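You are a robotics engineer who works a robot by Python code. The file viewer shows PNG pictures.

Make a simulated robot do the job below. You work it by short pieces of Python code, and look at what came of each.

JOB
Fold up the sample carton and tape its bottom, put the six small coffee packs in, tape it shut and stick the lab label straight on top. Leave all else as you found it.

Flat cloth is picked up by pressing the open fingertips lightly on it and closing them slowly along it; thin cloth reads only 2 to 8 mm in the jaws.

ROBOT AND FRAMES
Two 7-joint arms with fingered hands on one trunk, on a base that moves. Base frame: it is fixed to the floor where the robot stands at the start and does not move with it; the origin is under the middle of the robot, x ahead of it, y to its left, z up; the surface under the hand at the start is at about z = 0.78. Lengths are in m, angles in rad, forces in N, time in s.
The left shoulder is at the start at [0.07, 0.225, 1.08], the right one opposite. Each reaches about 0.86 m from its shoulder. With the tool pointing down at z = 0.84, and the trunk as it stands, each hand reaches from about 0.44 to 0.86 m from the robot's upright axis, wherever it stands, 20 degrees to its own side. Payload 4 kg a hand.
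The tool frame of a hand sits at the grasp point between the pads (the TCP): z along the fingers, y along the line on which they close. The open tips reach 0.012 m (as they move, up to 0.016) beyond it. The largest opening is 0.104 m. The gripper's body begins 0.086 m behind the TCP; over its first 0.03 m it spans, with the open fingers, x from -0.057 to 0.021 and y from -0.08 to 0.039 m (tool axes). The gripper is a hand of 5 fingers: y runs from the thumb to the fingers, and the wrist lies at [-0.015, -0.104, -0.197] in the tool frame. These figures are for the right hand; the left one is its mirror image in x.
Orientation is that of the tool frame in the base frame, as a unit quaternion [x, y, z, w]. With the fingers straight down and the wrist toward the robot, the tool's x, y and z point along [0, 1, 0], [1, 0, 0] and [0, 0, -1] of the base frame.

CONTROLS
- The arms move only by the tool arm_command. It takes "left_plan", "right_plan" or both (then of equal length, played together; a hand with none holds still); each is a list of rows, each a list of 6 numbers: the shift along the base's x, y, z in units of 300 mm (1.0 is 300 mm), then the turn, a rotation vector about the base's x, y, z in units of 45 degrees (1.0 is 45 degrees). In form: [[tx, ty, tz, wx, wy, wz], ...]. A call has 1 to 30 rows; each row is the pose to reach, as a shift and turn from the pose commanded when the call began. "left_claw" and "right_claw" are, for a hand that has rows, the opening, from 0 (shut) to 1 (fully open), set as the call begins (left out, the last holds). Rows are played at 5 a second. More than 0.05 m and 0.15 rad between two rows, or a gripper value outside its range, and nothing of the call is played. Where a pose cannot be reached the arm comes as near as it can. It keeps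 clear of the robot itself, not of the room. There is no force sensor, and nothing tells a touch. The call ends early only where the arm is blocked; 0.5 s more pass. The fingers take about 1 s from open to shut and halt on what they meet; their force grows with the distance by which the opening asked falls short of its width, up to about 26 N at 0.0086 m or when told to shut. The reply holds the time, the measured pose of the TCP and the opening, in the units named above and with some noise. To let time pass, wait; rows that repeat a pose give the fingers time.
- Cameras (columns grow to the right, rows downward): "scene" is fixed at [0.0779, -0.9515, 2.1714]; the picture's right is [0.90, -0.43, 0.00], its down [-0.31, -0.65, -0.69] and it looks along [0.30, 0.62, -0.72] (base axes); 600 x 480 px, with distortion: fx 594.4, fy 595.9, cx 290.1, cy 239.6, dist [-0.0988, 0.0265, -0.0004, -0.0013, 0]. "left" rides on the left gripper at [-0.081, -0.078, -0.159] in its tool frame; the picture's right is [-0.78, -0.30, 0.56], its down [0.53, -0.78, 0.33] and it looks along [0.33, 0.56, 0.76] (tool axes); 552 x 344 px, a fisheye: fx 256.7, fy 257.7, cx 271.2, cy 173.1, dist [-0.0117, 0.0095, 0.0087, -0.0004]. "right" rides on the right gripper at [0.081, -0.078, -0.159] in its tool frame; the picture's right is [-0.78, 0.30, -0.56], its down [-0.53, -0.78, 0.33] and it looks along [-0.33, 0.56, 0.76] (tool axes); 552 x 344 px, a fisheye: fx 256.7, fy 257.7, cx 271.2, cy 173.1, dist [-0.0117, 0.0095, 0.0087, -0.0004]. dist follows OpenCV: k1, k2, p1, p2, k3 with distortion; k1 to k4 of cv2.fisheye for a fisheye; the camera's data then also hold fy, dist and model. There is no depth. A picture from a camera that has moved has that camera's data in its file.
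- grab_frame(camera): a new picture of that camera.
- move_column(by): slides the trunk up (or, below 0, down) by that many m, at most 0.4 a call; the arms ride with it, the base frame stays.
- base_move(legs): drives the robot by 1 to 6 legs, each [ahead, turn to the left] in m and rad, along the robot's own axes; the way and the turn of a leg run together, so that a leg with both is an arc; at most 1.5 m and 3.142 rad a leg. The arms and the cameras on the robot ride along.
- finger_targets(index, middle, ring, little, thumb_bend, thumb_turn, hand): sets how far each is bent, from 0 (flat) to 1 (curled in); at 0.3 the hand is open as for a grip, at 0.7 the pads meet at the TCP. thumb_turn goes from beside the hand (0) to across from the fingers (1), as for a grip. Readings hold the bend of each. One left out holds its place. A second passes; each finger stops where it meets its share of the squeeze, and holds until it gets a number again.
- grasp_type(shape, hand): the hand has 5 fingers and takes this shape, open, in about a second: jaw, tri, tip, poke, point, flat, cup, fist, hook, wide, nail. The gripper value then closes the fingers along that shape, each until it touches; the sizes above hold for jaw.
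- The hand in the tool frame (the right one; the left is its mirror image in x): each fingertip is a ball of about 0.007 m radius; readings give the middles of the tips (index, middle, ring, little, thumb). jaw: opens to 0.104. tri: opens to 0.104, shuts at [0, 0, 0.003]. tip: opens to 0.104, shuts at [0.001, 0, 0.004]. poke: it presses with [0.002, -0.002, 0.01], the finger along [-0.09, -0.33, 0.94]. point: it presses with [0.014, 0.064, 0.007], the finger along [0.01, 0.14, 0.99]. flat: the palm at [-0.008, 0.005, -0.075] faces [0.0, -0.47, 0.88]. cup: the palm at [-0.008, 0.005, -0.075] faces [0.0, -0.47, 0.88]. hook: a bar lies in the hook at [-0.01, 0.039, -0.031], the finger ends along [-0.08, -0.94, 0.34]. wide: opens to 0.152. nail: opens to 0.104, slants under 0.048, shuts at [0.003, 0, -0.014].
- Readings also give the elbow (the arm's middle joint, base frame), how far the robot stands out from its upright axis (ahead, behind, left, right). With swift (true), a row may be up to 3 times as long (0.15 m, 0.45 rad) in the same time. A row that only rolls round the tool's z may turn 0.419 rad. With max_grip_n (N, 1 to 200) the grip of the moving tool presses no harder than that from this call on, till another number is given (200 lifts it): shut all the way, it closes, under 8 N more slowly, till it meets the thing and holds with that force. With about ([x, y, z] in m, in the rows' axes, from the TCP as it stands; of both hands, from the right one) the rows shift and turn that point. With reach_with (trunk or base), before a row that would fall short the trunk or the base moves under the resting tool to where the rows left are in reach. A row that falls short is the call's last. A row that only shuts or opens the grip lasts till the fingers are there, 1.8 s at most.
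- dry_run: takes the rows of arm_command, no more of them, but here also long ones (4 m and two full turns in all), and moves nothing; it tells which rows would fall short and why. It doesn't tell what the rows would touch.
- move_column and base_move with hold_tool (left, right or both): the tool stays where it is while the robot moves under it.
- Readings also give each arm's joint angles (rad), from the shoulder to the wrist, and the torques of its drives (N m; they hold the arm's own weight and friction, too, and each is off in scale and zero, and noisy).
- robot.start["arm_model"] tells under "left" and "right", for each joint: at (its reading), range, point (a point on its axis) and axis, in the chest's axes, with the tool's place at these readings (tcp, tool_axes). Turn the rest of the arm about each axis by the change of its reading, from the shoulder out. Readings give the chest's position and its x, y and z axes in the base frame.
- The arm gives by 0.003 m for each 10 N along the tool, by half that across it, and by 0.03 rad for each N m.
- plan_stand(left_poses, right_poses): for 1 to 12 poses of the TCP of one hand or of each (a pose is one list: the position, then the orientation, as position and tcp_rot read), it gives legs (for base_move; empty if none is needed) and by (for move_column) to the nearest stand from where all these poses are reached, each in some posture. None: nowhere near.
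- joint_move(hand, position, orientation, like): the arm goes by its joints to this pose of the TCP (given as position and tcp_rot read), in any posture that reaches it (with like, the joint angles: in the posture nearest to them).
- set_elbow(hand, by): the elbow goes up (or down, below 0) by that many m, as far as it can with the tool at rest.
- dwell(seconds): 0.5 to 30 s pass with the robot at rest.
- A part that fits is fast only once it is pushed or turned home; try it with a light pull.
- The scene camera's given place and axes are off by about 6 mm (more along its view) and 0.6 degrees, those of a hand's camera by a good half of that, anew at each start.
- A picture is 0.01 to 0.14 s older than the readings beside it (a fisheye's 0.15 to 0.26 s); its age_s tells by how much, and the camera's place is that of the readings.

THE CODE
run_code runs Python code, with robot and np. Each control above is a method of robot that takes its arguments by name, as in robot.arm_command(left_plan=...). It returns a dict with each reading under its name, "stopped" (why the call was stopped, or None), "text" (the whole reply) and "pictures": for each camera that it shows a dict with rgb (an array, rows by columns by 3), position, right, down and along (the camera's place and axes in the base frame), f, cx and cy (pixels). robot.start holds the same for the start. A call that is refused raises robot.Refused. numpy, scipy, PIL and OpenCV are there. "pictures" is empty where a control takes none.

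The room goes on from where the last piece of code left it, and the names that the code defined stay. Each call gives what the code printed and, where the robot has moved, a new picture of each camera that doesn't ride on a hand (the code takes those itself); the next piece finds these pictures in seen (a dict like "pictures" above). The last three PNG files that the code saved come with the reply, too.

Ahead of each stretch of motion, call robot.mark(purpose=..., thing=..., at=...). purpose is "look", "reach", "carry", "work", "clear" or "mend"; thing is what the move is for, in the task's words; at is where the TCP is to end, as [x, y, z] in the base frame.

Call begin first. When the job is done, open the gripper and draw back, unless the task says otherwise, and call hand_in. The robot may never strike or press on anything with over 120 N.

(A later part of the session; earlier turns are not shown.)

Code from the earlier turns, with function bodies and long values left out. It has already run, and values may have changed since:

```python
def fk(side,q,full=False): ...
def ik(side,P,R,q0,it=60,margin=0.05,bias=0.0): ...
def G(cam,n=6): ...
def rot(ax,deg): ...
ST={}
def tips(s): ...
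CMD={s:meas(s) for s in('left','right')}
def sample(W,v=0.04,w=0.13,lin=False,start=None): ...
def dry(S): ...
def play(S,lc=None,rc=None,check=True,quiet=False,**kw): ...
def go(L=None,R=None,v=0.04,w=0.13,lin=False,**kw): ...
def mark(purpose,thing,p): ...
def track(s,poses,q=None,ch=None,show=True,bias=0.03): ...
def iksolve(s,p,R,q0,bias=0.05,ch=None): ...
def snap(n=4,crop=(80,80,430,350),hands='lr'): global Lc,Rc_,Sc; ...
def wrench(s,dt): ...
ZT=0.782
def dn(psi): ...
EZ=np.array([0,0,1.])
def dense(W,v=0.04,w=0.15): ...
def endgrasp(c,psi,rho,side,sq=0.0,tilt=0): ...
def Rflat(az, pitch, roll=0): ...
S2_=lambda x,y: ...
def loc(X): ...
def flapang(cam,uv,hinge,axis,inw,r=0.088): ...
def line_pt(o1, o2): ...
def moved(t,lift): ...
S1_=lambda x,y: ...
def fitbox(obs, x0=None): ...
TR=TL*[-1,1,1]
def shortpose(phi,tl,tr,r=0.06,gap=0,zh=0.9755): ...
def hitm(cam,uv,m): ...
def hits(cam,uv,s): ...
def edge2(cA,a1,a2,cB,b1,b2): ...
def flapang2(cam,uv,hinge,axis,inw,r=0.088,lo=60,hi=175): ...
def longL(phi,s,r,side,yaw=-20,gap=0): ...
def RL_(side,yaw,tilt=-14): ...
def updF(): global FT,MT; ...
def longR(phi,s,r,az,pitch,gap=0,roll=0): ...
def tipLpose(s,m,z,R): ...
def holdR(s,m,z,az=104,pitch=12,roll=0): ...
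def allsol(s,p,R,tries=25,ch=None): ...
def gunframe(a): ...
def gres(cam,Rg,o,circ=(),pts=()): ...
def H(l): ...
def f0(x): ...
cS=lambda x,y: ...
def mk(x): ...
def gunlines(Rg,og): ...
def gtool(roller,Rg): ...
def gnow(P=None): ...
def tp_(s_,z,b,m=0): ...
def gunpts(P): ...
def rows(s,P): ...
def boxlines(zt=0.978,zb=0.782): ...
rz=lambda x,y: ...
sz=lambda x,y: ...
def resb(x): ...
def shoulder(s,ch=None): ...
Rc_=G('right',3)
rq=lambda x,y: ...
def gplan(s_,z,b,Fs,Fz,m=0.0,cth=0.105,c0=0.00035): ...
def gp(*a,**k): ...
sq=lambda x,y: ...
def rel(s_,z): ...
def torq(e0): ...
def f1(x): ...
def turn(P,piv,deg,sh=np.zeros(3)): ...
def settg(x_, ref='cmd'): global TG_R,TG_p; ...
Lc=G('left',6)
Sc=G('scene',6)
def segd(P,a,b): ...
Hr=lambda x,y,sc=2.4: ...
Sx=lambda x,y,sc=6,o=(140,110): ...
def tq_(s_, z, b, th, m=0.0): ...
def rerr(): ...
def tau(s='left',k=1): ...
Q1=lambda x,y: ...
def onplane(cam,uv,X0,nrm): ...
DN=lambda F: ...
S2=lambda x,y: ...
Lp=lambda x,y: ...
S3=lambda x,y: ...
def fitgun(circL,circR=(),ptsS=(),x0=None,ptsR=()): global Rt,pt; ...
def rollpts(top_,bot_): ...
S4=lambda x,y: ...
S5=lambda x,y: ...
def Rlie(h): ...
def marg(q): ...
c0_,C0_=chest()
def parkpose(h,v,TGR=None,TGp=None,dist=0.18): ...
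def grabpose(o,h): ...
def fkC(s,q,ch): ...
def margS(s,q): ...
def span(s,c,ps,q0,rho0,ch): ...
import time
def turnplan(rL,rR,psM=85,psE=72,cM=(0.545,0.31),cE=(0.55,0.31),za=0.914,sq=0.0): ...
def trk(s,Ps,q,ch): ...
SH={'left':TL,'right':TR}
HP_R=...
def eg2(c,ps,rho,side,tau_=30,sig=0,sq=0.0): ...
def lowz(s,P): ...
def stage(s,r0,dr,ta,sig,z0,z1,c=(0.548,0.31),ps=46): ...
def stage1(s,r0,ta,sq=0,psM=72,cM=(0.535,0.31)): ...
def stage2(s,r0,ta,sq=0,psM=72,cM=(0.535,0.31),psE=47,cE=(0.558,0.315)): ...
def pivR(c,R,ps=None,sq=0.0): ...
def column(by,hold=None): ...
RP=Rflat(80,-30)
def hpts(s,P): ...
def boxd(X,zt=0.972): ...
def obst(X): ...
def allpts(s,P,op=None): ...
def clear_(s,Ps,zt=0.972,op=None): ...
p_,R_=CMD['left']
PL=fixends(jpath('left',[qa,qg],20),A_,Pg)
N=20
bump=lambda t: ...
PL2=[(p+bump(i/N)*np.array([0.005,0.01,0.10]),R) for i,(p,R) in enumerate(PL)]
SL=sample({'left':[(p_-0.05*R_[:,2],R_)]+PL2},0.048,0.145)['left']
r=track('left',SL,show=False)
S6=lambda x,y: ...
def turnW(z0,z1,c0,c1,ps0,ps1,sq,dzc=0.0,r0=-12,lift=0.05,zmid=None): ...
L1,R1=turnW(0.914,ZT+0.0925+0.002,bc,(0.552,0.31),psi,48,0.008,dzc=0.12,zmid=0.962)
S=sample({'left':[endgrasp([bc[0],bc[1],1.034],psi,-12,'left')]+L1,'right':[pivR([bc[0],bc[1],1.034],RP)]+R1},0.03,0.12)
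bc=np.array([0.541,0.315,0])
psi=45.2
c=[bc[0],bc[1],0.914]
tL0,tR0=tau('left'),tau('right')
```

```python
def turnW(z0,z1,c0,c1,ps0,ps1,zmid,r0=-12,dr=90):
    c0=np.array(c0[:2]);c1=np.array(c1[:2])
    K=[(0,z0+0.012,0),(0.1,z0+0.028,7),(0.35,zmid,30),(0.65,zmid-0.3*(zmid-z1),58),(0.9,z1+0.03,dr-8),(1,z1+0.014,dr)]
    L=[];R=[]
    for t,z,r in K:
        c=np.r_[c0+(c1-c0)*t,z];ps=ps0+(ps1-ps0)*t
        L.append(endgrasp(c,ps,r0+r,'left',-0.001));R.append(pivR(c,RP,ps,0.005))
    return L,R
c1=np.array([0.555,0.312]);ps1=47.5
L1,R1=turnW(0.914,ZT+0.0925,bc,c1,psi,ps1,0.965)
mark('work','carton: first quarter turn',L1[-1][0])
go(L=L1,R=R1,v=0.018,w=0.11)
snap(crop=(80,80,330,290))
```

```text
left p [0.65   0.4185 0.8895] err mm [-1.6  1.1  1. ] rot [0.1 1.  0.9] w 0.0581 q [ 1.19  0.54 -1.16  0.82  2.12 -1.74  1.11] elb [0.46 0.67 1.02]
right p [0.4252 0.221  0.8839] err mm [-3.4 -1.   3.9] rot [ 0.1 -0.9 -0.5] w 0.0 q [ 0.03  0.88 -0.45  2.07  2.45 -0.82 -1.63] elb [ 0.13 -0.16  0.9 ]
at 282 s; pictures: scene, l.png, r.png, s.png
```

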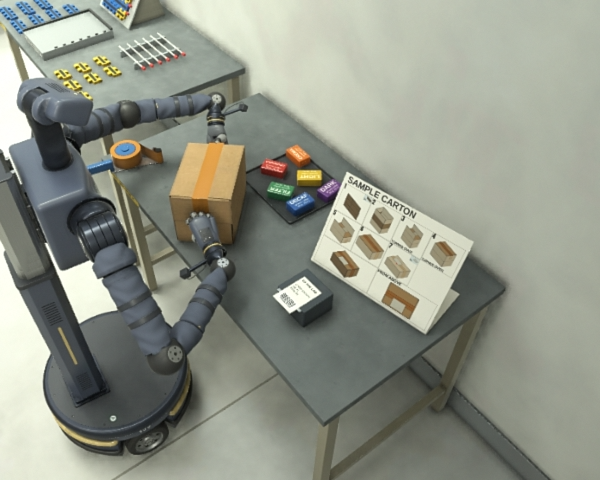

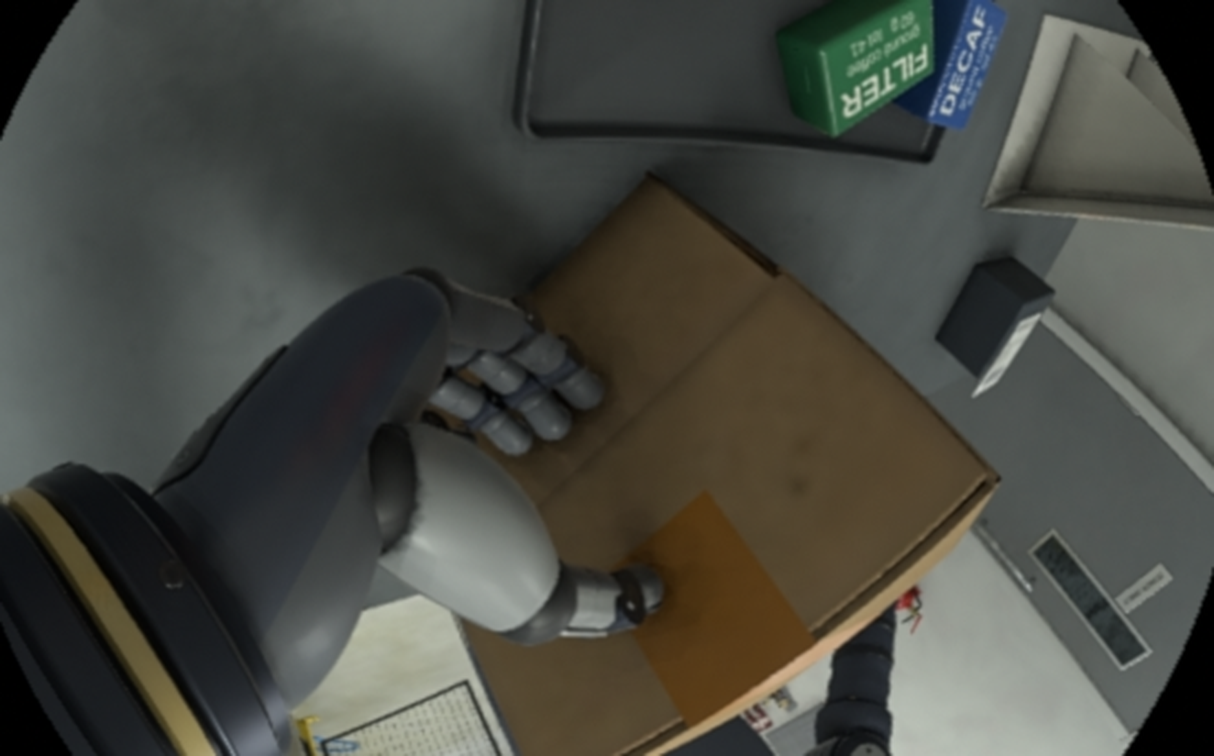

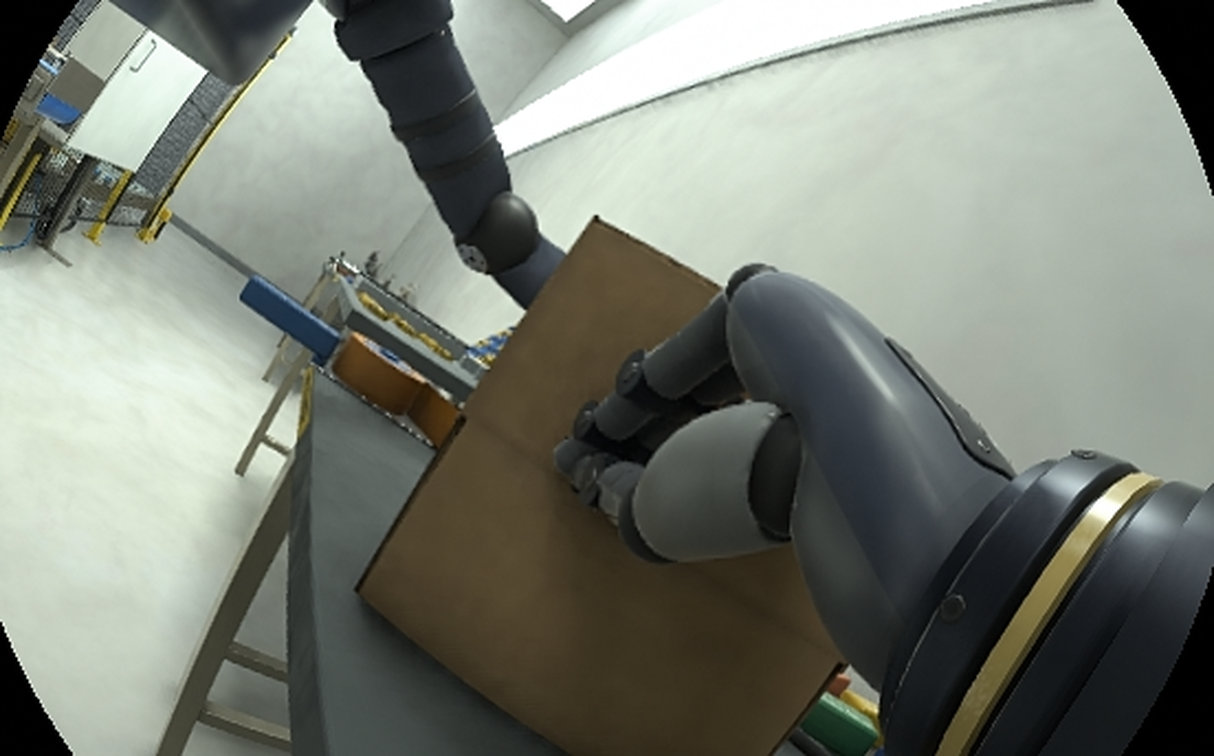

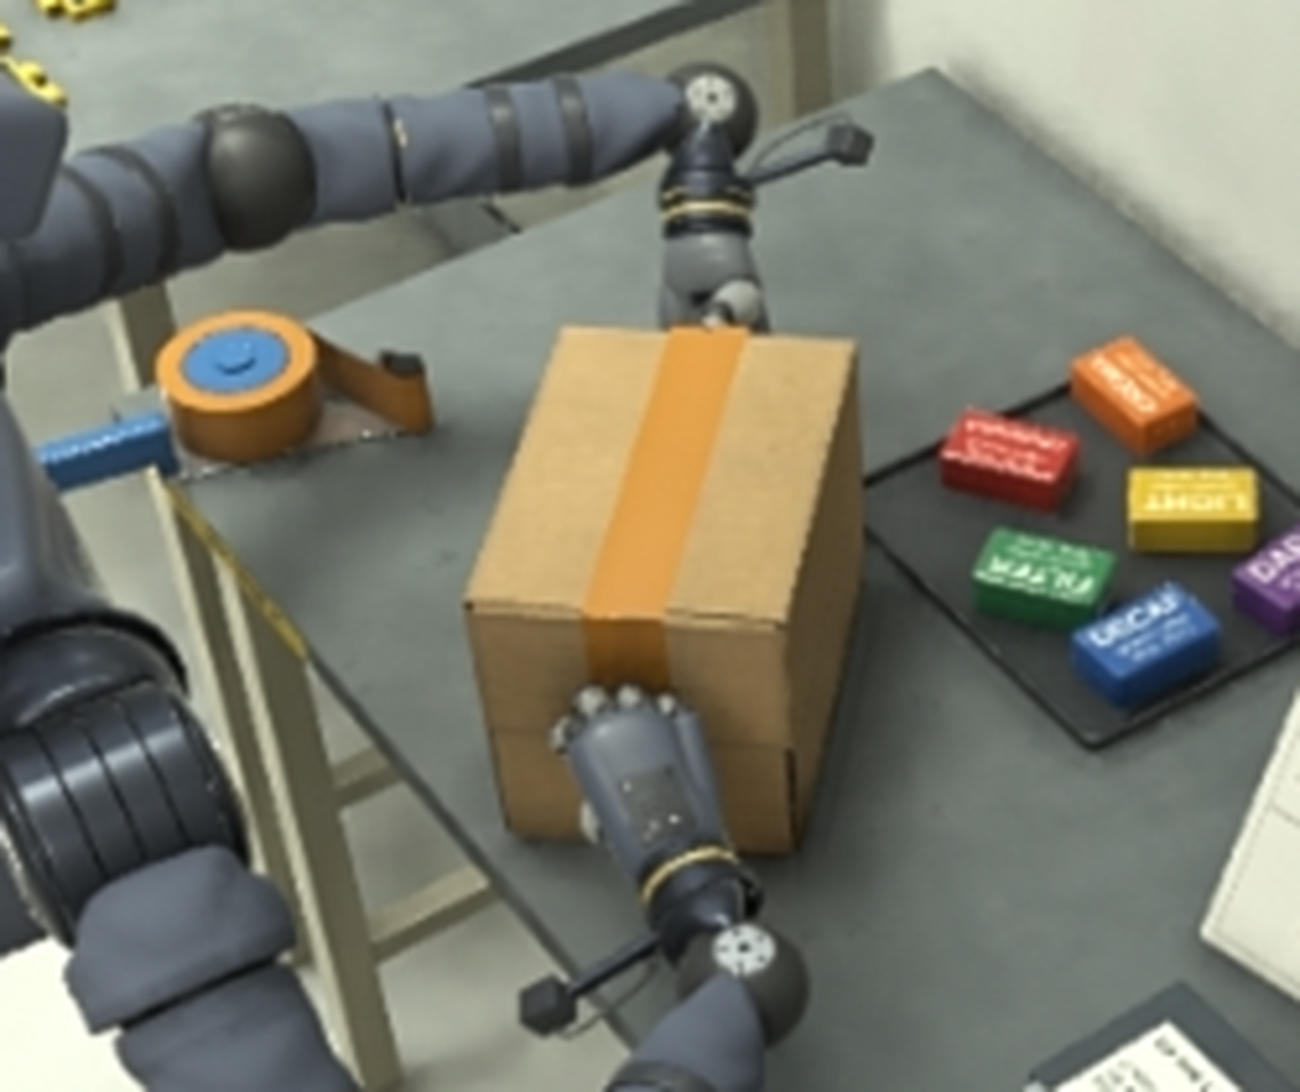

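```python
xs=fitbox([(Sc,S6(563,328),(0.133,0.0925,0.972)),(Sc,S6(856,342),(0.133,-0.0925,0.972)),(Sc,S6(466,603),(-0.133,0.0925,0.972)),(Sc,S6(786,627),(-0.133,-0.0925,0.972))])
bc=np.array([xs[0]-0.0024,xs[1]-0.005,0]);psi=xs[2]+0.2;d,n=dn(psi);print(bc,psi)
def pivG(s,c,R0,ps,th,sq=0.0):
    # R0: orientation for heading 46, roll 0
    d_,n_=dn(ps);R=rot(d_,th)@rot(EZ,ps-46)@R0;sg=-1 if s=='left' else 1
    b=SH[s]@R.T;dep=sg*(b@d_);w=np.exp((dep-dep.max())/0.002);cen=(w[:,None]*b).sum(0)/w.sum();cen=cen-(cen@d_)*d_
    return np.array(c)-sg*d_*(0.133+0.007+dep.max()-sq)-cen,R
d46=dn(46)[0];qR=np.array(ST['right_joint angles']);t_=time.time();cand=[]
for dz in (0.12,0.18):
  ch=(c0_+[0,0,dz],C0_)
  for az in (55,70,85):
    for pitch in (-30,-15,0,15):
      for roll in (-90,-60,-30,0,30):
        R0=Rflat(az,pitch,roll);tipd=(TR@R0.T@d46).max()+0.007;oth=((HP_R[:9,:3]@R0.T)@d46+HP_R[:9,3]).max()
        if tipd-oth<0.005: continue
        for sgn in (1,-1):
            Ps=[pivG('right',[0.558,0.315,z],R0,ps,sgn*th) for z,ps,th in((0.914,48,-45),(0.965,52,0),(0.875,56,45),(0.89,56,-45),(0.91,52,0),(0.842,47,45))]
            lz=min(lowz('right',P) for P in Ps)
            if lz<0.792: continue
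            q,e,a,el=iksolve('right',*Ps[4],qR,ch=ch,bias=0.1);ms=[];qq=[];ok=e<0.002 and a<0.02
            if not ok: continue
            for P in Ps:
                q2,e,a,el=ik('right',ch[1].T@(P[0]-ch[0]),ch[1].T@P[1],q,it=40,bias=0.1);ok&=e<0.002 and a<0.02;ms.append(margS('right',q2));qq.append(q2)
                if not ok: break
            if ok: cand.append((round(min(ms),2),dz,az,pitch,roll,sgn,round(tipd-oth,3),round(lz,3),qq[0].round(1),qq[-1].round(1)))
cand.sort(key=lambda x:-x[0])
for c_ in cand[:14]: print(*c_)
print(time.time()-t_)
```

```text
fit [ 0.5547  0.3174 47.6264] res mm [4.5 1.3 2.6 2.4]
[0.5523 0.3124 0.    ] 47.82641212768858
0.55 0.18 70 -30 0 -1 0.012 0.796 [-0.2  0.2  0.   1.6  2.2 -1.3 -1.1] [-0.3  0.3 -0.2  1.8  1.7 -1.  -2.3]
0.5 0.12 70 -30 0 -1 0.012 0.796 [-0.3  0.2  0.   1.8  2.2 -1.2 -1. ] [-0.3  0.5 -0.2  2.   1.7 -1.  -2.1]
0.42 0.18 85 -15 -30 -1 0.013 0.795 [-0.2  0.3 -0.1  1.6  2.1 -1.3 -1.6] [-0.2  0.6 -0.5  1.9  1.5 -0.6 -2.6]
0.41 0.12 85 -15 -30 -1 0.013 0.795 [-0.2  0.3 -0.   1.8  2.1 -1.2 -1.4] [-0.2  0.8 -0.6  2.1  1.4 -0.5 -2.2]
0.4 0.18 85 0 -60 1 0.019 0.799 [-0.1  0.9 -0.8  2.1  0.7 -0.1 -2.1] [-0.2  0.2 -0.1  1.6  1.9 -1.2 -2.2]
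0.31 0.18 85 15 -60 1 0.01 0.809 [-0.1  0.8 -0.8  2.2 -0.  -0.5 -1.6] [-0.2  0.4 -0.3  1.7  1.9 -1.1 -2.2]
0.26 0.18 70 -15 -30 1 0.012 0.814 [-0.4  0.6 -0.4  2.1  1.5 -0.4 -2.5] [-0.3  0.2 -0.1  1.6  2.  -1.1 -1.6]
0.23 0.12 70 -15 -30 1 0.012 0.814 [-0.2  0.9 -0.6  2.3  1.  -0.2 -1.8] [-0.3  0.3 -0.1  1.8  1.9 -1.  -1.4]
0.13 0.12 85 0 -60 1 0.019 0.799 [-0.1  1.  -0.7  2.3  0.6 -0.3 -1.9] [-0.3  0.3 -0.1  1.8  1.9 -1.1 -2. ]
0.5761406421661377
at 282 s; pictures: none, as the robot has not moved
```

```python
R0R=Rflat(70,-30,0)
def pairW(K,rL,sqL=0.005,sqR=0.005,ta=33):
    return [eg2([c[0],c[1],z],ps,rL+r,'left',ta,0,sqL) for c,z,ps,r in K],[pivG('right',[c[0],c[1],z],R0R,ps,45+r,sqR) for c,z,ps,r in K]
def keys(z0,z1,zm,c0,c1,ps0,ps1):
    c0=np.array(c0[:2]);c1=np.array(c1[:2])
    return [(c0+(c1-c0)*t,z,ps0+(ps1-ps0)*t,r) for t,z,r in [(0,z0,0),(0,z0+0.012,0),(0.1,z0+0.028,-7),(0.35,zm,-30),(0.65,zm-0.3*(zm-z1),-58),(0.9,z1+0.03,-82),(1,z1+0.014,-90)]]
cM=np.array([0.528,0.325]);psM=55;cE=np.array([0.556,0.315]);psE=46.5
K1=keys(0.914,ZT+0.0925,0.965,bc,cM,psi,psM);K2=keys(ZT+0.0925,0.84,0.915,cM,cE,psM,psE)
L1,R1=pairW(K1,103);L2,R2=pairW(K2,113)
def armclear(s,qs,ch):
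    out=[]
    for q in qs:
        p,r,pts,ax=fk(s,q,True);P=ch[0]+pts@ch[1].T;X=np.array([P[3]+(P[5]-P[3])*t for t in np.linspace(0,1,8)]);out.append([x.min()-0.048 for x in obst(X)])
    return np.array(out).min(0).round(3)
for dz in (0.03,0.08,0.14):
    ch=(c0_+[0,0,dz],C0_)
    for s,W in(('left',L1+L2),('right',R1+R2)):
        q,e,a,el=iksolve(s,*W[0],ST[s+'_joint angles'],ch=ch,bias=0.1);D=dense(W,0.04,0.2);qs,E,els=trk(s,D,q,ch);ms=[margS(s,x) for x in qs]
        print(dz,s,qs[0].round(1),qs[-1].round(1),'E %.3f marg %.2f at %d/%d'%(E,min(ms),np.argmin(ms),len(ms)),'hand',clear_(s,D,op=SH[s])[:,:3].min(0).round(3),'arm',armclear(s,qs,ch))
```

```text
0.03 left [ 1.5  0.5 -1.4  1.   1.8 -1.9  1.6] [ 0.5  0.8 -0.7  1.6  1.9 -0.7  0.6] E 0.000 marg 0.08 at 22/34 hand [0.032 0.187 0.019] arm [0.031 0.078 0.086]
0.03 right [-0.3  0.3  0.   2.1  2.1 -1.  -0.7] [-0.2  0.5 -0.2  2.3  1.5 -1.  -1.7] E 0.000 marg 0.24 at 12/33 hand [ 0.414  0.624 -0.001] arm [ 0.588  0.79  -0.002]
0.08 left [ 1.4  0.5 -1.4  1.   1.7 -1.8  1.5] [ 0.4  0.7 -0.6  1.5  1.9 -0.7  0.5] E 0.000 marg 0.12 at 22/34 hand [0.032 0.187 0.019] arm [0.031 0.104 0.086]
0.08 right [-0.3  0.2  0.   1.9  2.1 -1.1 -0.9] [-0.3  0.5 -0.2  2.1  1.6 -1.  -1.9] E 0.000 marg 0.34 at 11/33 hand [ 0.414  0.624 -0.001] arm [ 0.588  0.79  -0.002]
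0.14 left [ 1.3  0.4 -1.4  0.9  1.6 -1.7  1.5] [ 0.4  0.6 -0.5  1.3  1.9 -0.8  0.3] E 0.000 marg 0.16 at 22/34 hand [0.032 0.187 0.019] arm [0.031 0.132 0.086]
0.14 right [-0.3  0.2  0.   1.8  2.2 -1.2 -1. ] [-0.3  0.4 -0.2  2.   1.6 -1.  -2.1] E 0.000 marg 0.50 at 11/33 hand [ 0.414  0.624 -0.001] arm [ 0.588  0.79  -0.002]
at 282 s; pictures: none, as the robot has not moved
```

```python
def pairW(K,rL,rR,sqL=0.005,sqR=0.005,ta=33):
    return [eg2([c[0],c[1],z],ps,rL+r,'left',ta,0,sqL) for c,z,ps,r in K],[pivG('right',[c[0],c[1],z],R0R,ps,rR+r,sqR) for c,z,ps,r in K]
L1,R1=pairW(K1,100,42)
K2=keys(ZT+0.0925+0.004,0.84,0.915,cM,cE,psM,psE);L2,R2=pairW(K2,109,36)
Lp1,Rp1=pairW(K1[:1],100,42,-0.018,-0.018)
pL,RL0=CMD['left'];pR,RR0=CMD['right']
WL=[(pL+0.018*d+0.004*EZ,RL0),Lp1[0]];WR=[(pR-0.018*d+0.004*EZ,RR0),Rp1[0]]
Lm,Rm_=pairW(K2[:1],109,36,-0.018,-0.018)
S=sample({'left':WL+L1+Lm+L2,'right':WR+R1+Rm_+R2},0.04,0.14);print(len(S['left']),dry(S)[:300])
for s in S: print(s,clear_(s,S[s],op=SH[s])[:,:3].min(0).round(3))
S0=sample({'left':WL,'right':WR},[0.012,0.02],0.12);print([clear_(s,S0[s],op=SH[s])[:,3].round(3) for s in S0])
```

```text
43 every row is in reach
left fingertips at the last pose, as now bent (base frame): [[0.591, 0.53, 0.849], [0.583, 0.533, 0.834], [0.58, 0.539, 0.819], [0.577, 0.554, 0.805], [0.519, 0.53, 0.865]]
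right fingertips at the last pose, as now bent (base frame): [[0.391, 0.308, 0.824], [0.401, 0.305, 0.836
left [0.028 0.187 0.018]
right [0.413 0.622 0.013]
[array([0.014, 0.018, 0.019, 0.019, 0.019, 0.019, 0.018, 0.017]), array([0.005, 0.01 , 0.012, 0.014, 0.015, 0.016, 0.017, 0.017])]
at 282 s; pictures: scene
```

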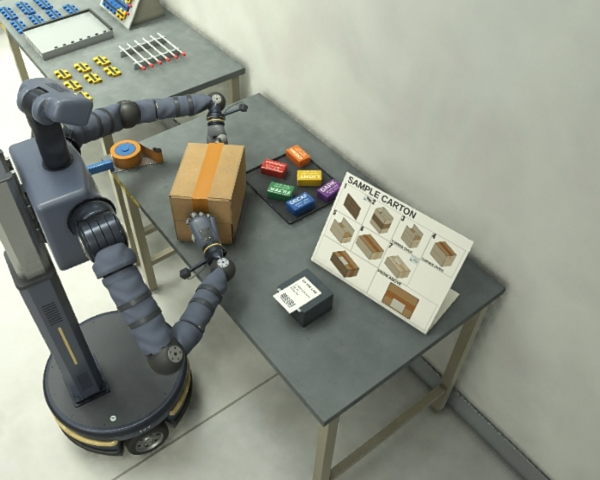

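```python
mark('mend','carton: new two-handed grasp to turn it over',L1[0][0])
play(S0,lc=0.0,max_grip_n=200)
tL0,tR0=tau('left'),tau('right')
TLn=np.array(ST['left_fingertips']);print(TLn.round(4));SH['left']=TLn;SH['right']=np.array(ST['right_fingertips'])
L1,R1=pairW(K1,100,42,0.0045,0.0045);La,Ra=pairW(K1[:1],100,42,-0.004,-0.004)
go(L=La+L1[:1],R=Ra+R1[:1],v=[0.008,0.004])
print(DN(wrench('left',tau('left')-tL0)),DN(wrench('right',tau('right')-tR0)))
print('L tips',[loc(x).tolist() for x in tips('left')]);print('R tips',[loc(x).tolist() for x in tips('right')])
snap(crop=(80,80,330,290))
```

```text
left p [0.659  0.4314 0.912 ] err mm [-2.1 -0.7 -0.1] rot [0.2 0.2 1. ] w 0.0545 q [ 1.49  0.51 -1.44  1.03  1.8  -1.81  1.53] elb [0.48 0.66 1.1 ]
right p [0.4194 0.2037 0.9304] err mm [-0.1  1.   1.8] rot [ 0.2 -0.2  0.3] w 0.0 q [-0.29  0.61 -0.13  2.13  2.49 -0.8  -1.06] elb [ 0.06 -0.09  0.85]
[[-0.0063  0.0345  0.0039]
 [ 0.0114  0.0342  0.0035]
 [ 0.0269  0.0335  0.0009]
 [ 0.0428  0.0363 -0.0119]
 [ 0.0003 -0.035   0.0028]]
left p [0.6554 0.4331 0.8891] err mm [1.1 1.4 2.6] rot [0.  0.8 1.4] w 0.052 q [ 1.44  0.52 -1.44  1.04  1.78 -1.78  1.53] elb [0.48 0.66 1.09]
right p [0.4342 0.2154 0.9331] err mm [-1.1 -2.8  3.9] rot [-0.1 -0.5 -0.4] w 0.0 q [-0.22  0.59 -0.18  2.11  2.45 -0.75 -1.03] elb [ 0.07 -0.08  0.85]
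[-11.3  -0.3  -4. ] [13.6  2.2 -2.9]
L tips [[0.174, 0.0046, 0.8573], [0.1738, 0.0219, 0.861], [0.1752, 0.0368, 0.8658], [0.1872, 0.0519, 0.8732], [0.1404, 0.0007, 0.9137]]
R tips [[-0.1474, 0.0275, 0.9395], [-0.1436, 0.0163, 0.928], [-0.1438, 0.0042, 0.9167], [-0.1433, -0.0156, 0.9134], [-0.1513, 0.0219, 0.9342]]
at 287 s; pictures: scene, l.png, r.png, s.png
```

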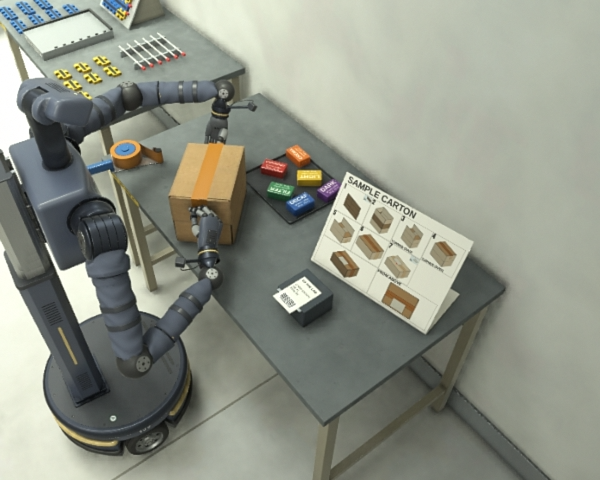

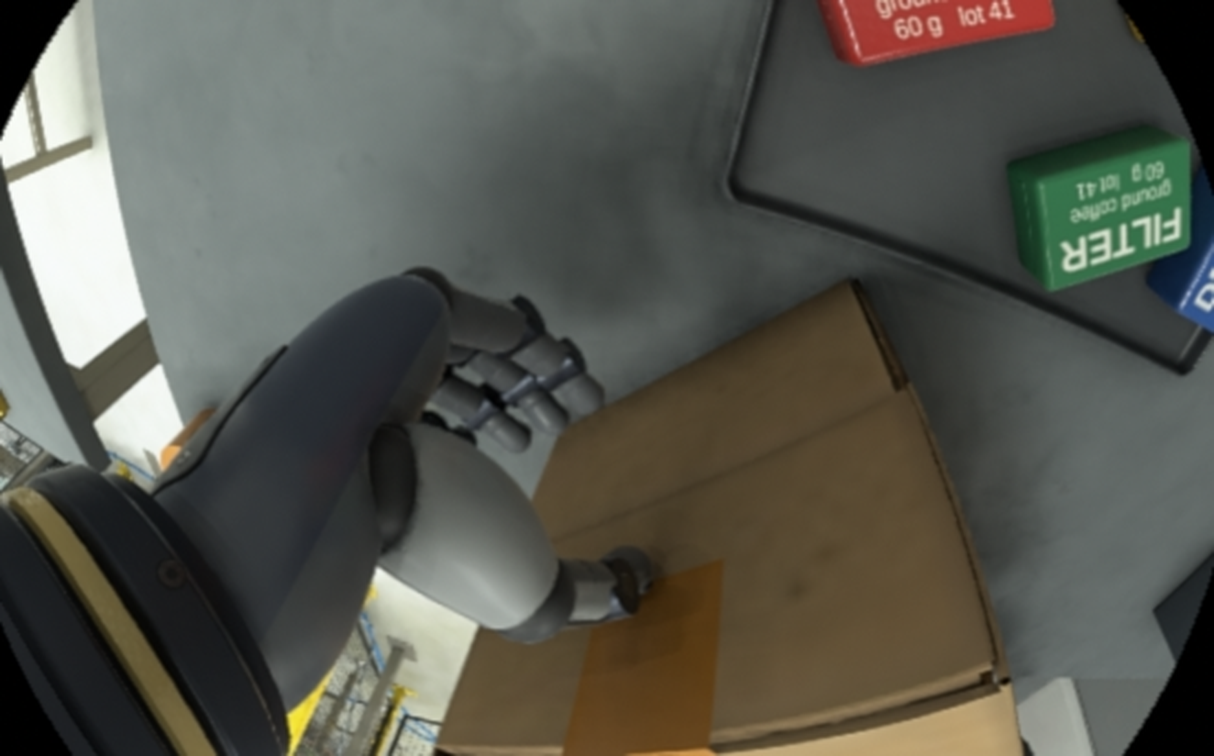

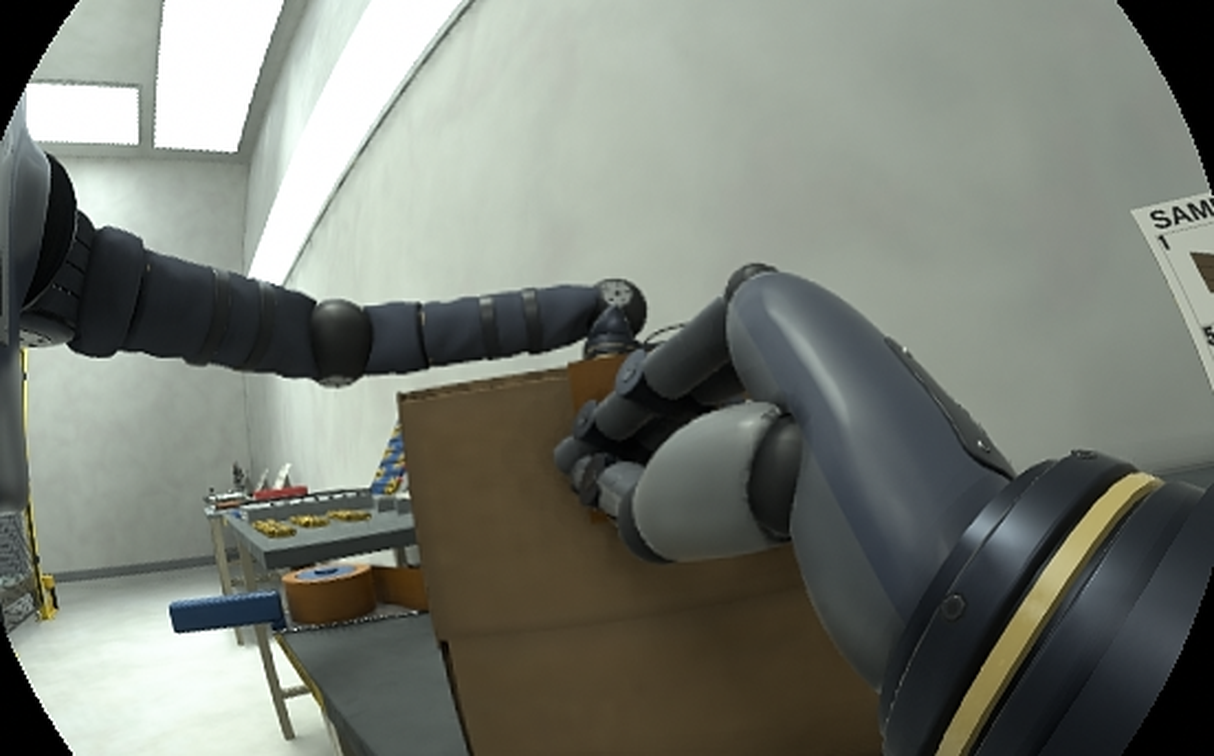

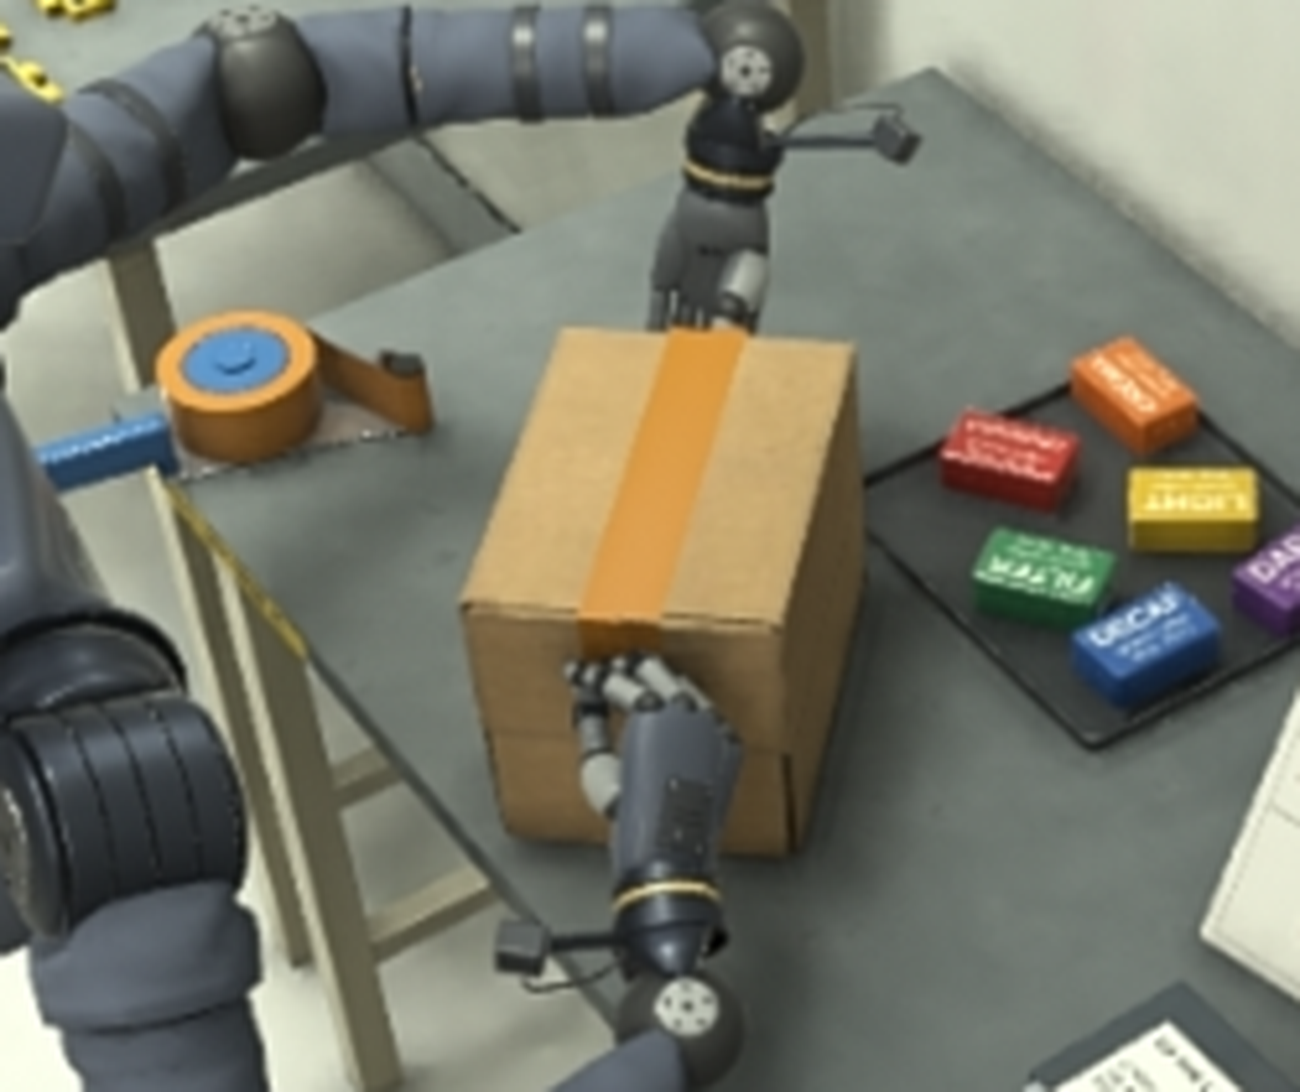

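```python
S=sample({'left':L1[1:],'right':R1[1:]},0.02,0.11)
cl={s:clear_(s,S[s],op=SH[s])[:,:3].min(0).round(3) for s in S};print(cl,len(S['left']))
assert min(v.min() for v in cl.values())>0.008
mark('work','carton: first quarter turn',L1[-1][0])
play(S)
snap(crop=(80,80,330,290))
```

```text
{'left': array([0.017, 0.185, 0.046]), 'right': array([0.426, 0.636, 0.064])} 15
left p [0.6425 0.4397 0.8846] err mm [2.  2.  0.6] rot [-0.1  0.8 -0.2] w 0.0574 q [ 0.36  0.96 -0.63  1.74  2.3  -0.4   0.28] elb [0.28 0.8  0.94]
right p [0.4287 0.2126 0.8684] err mm [-1.7  0.4  3.5] rot [ 0.1  0.1 -0.1] w 0.0 q [-0.11  0.8  -0.23  2.31  1.76 -0.88 -1.76] elb [ 0.11 -0.14  0.89]
at 291 s; pictures: scene, l.png, r.png, s.png
```

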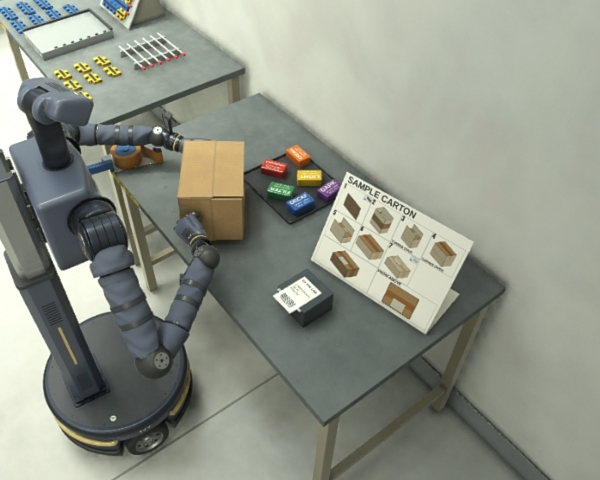

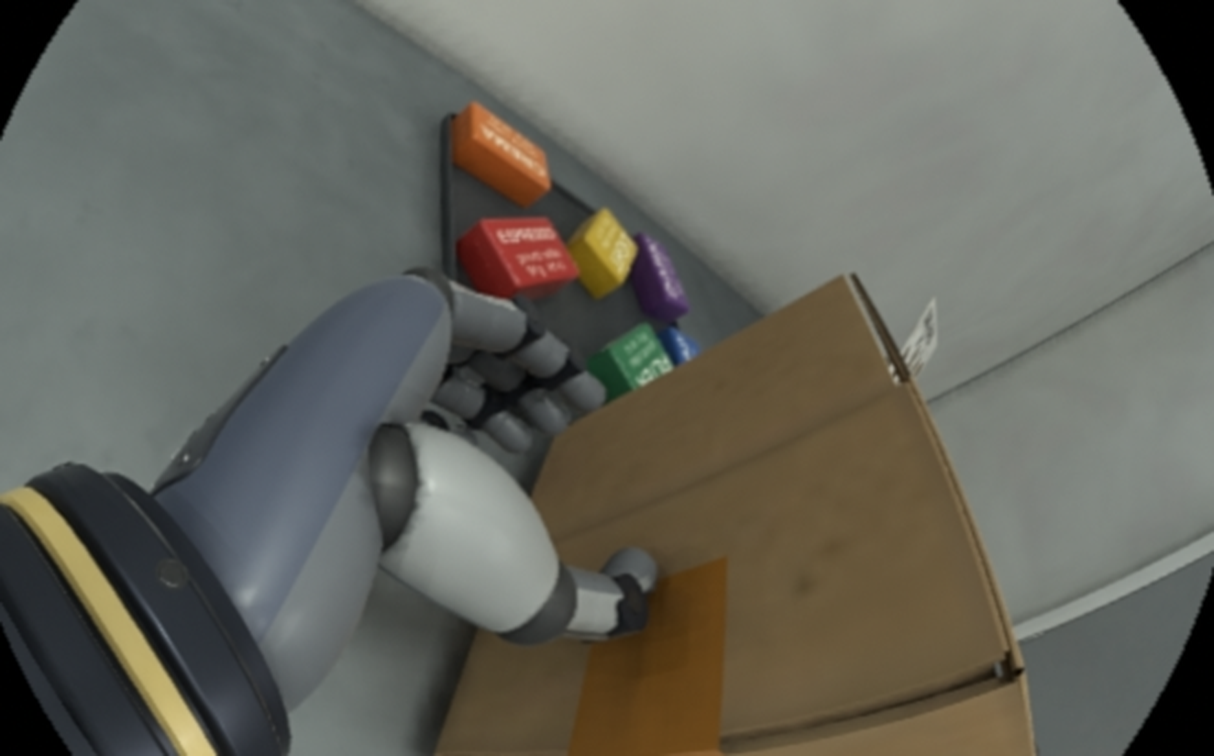

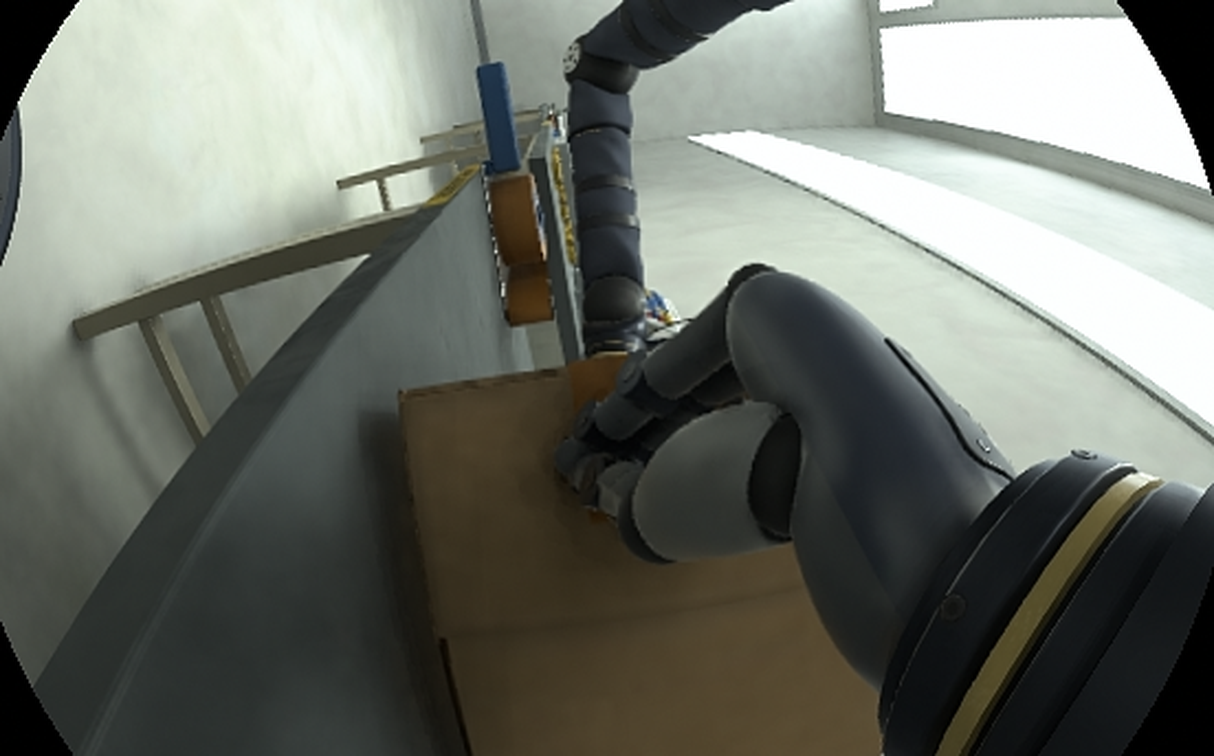

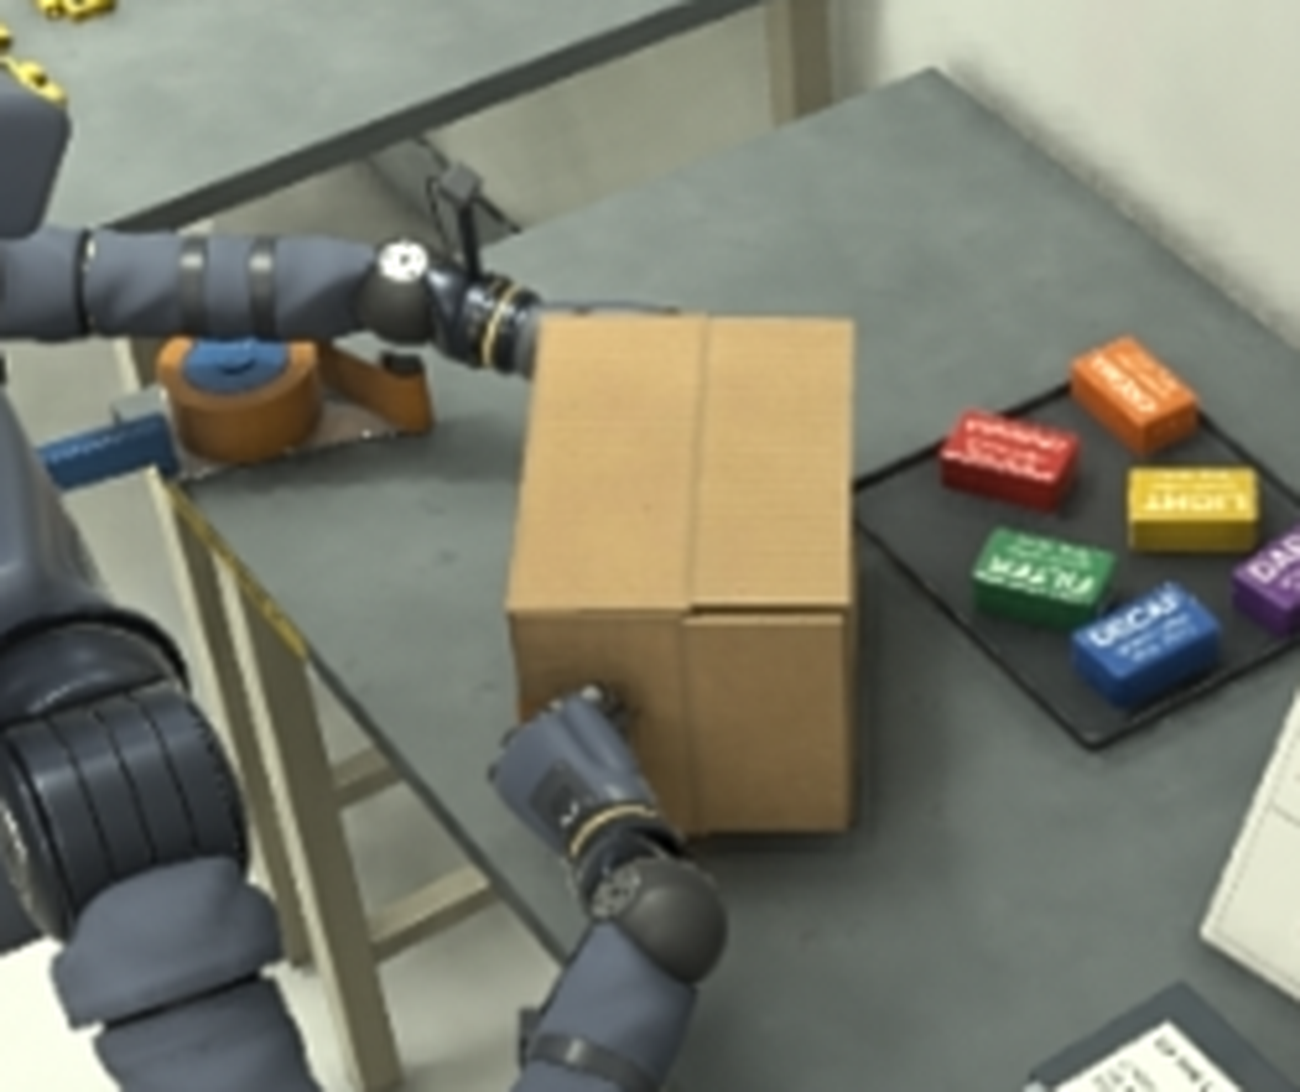

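```python
def LR(c,z,ps,rl,rr,sq): return eg2([c[0],c[1],z],ps,rl,'left',33,0,sq),pivG('right',[c[0],c[1],z],R0R,ps,rr,sq)
zl=ZT+0.0925
seq=[LR(cM,zl+0.0005,psM,18,-48,0.0045),LR(cM,zl+0.001,psM,21,-47,-0.012),LR(cM,zl+0.004,psM,60,-5,-0.018),LR(cM,zl+0.005,psM,98,35,-0.012),LR(cM,zl+0.005,psM,100,36,0.0045)]
S=sample({'left':[x[0] for x in seq],'right':[x[1] for x in seq]},[0.005,0.008,0.03,0.03,0.005],0.13,lin=False)
K2=keys(zl+0.005,0.84,0.915,cM,cE,psM,psE)
seq2=[LR(c,z,ps,100+r*0.72,36+r,0.0045) for c,z,ps,r in K2[1:]]+[LR(cE,0.8405,psE,100-90*0.72,-54,0.0045)]
S2_=sample({'left':[x[0] for x in seq2],'right':[x[1] for x in seq2]},0.02,0.11,start={'left':seq[-1][0],'right':seq[-1][1]})
for S_ in(S,S2_): print({s:clear_(s,S_[s],op=SH[s])[:,:3].min(0).round(3) for s in S_},len(S_['left']))
print(dry({s:S[s]+S2_[s] for s in S})[:200])
assert min(clear_(s,S[s],op=SH[s])[:,:3].min() for s in S)>0.008
mark('carry','carton: set it on its side and take a new hold',seq[-1][0][0])
play(S)
snap(crop=(80,80,330,290))
```

```text
{'left': array([0.017, 0.179, 0.021]), 'right': array([0.426, 0.636, 0.015])} 20
{'left': array([ 0.076,  0.218, -0.008]), 'right': array([0.412, 0.622, 0.02 ])} 16
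every row is in reach
left fingertips at the last pose, as now bent (base frame): [[0.615, 0.536, 0.812], [0.606, 0.541, 0.798], [0.598, 0.549, 0.786], [0.593, 0.566, 0.776], [0.555, 0.532, 0.84]]
rig
left p [0.6146 0.4588 0.8553] err mm [0.3 2.6 3.3] rot [-0.   0.4  1.5] w 0.052 q [ 1.35  0.73 -1.44  1.34  1.79 -1.65  1.72] elb [0.44 0.72 1.07]
right p [0.4201 0.2149 0.8953] err mm [-2.3 -2.9  3.1] rot [ 0.1 -0.5 -0.3] w 0.0 q [-0.17  0.62 -0.24  1.98  2.48 -0.94 -1.16] elb [ 0.09 -0.09  0.85]
at 297 s; pictures: scene, l.png, r.png, s.png
```

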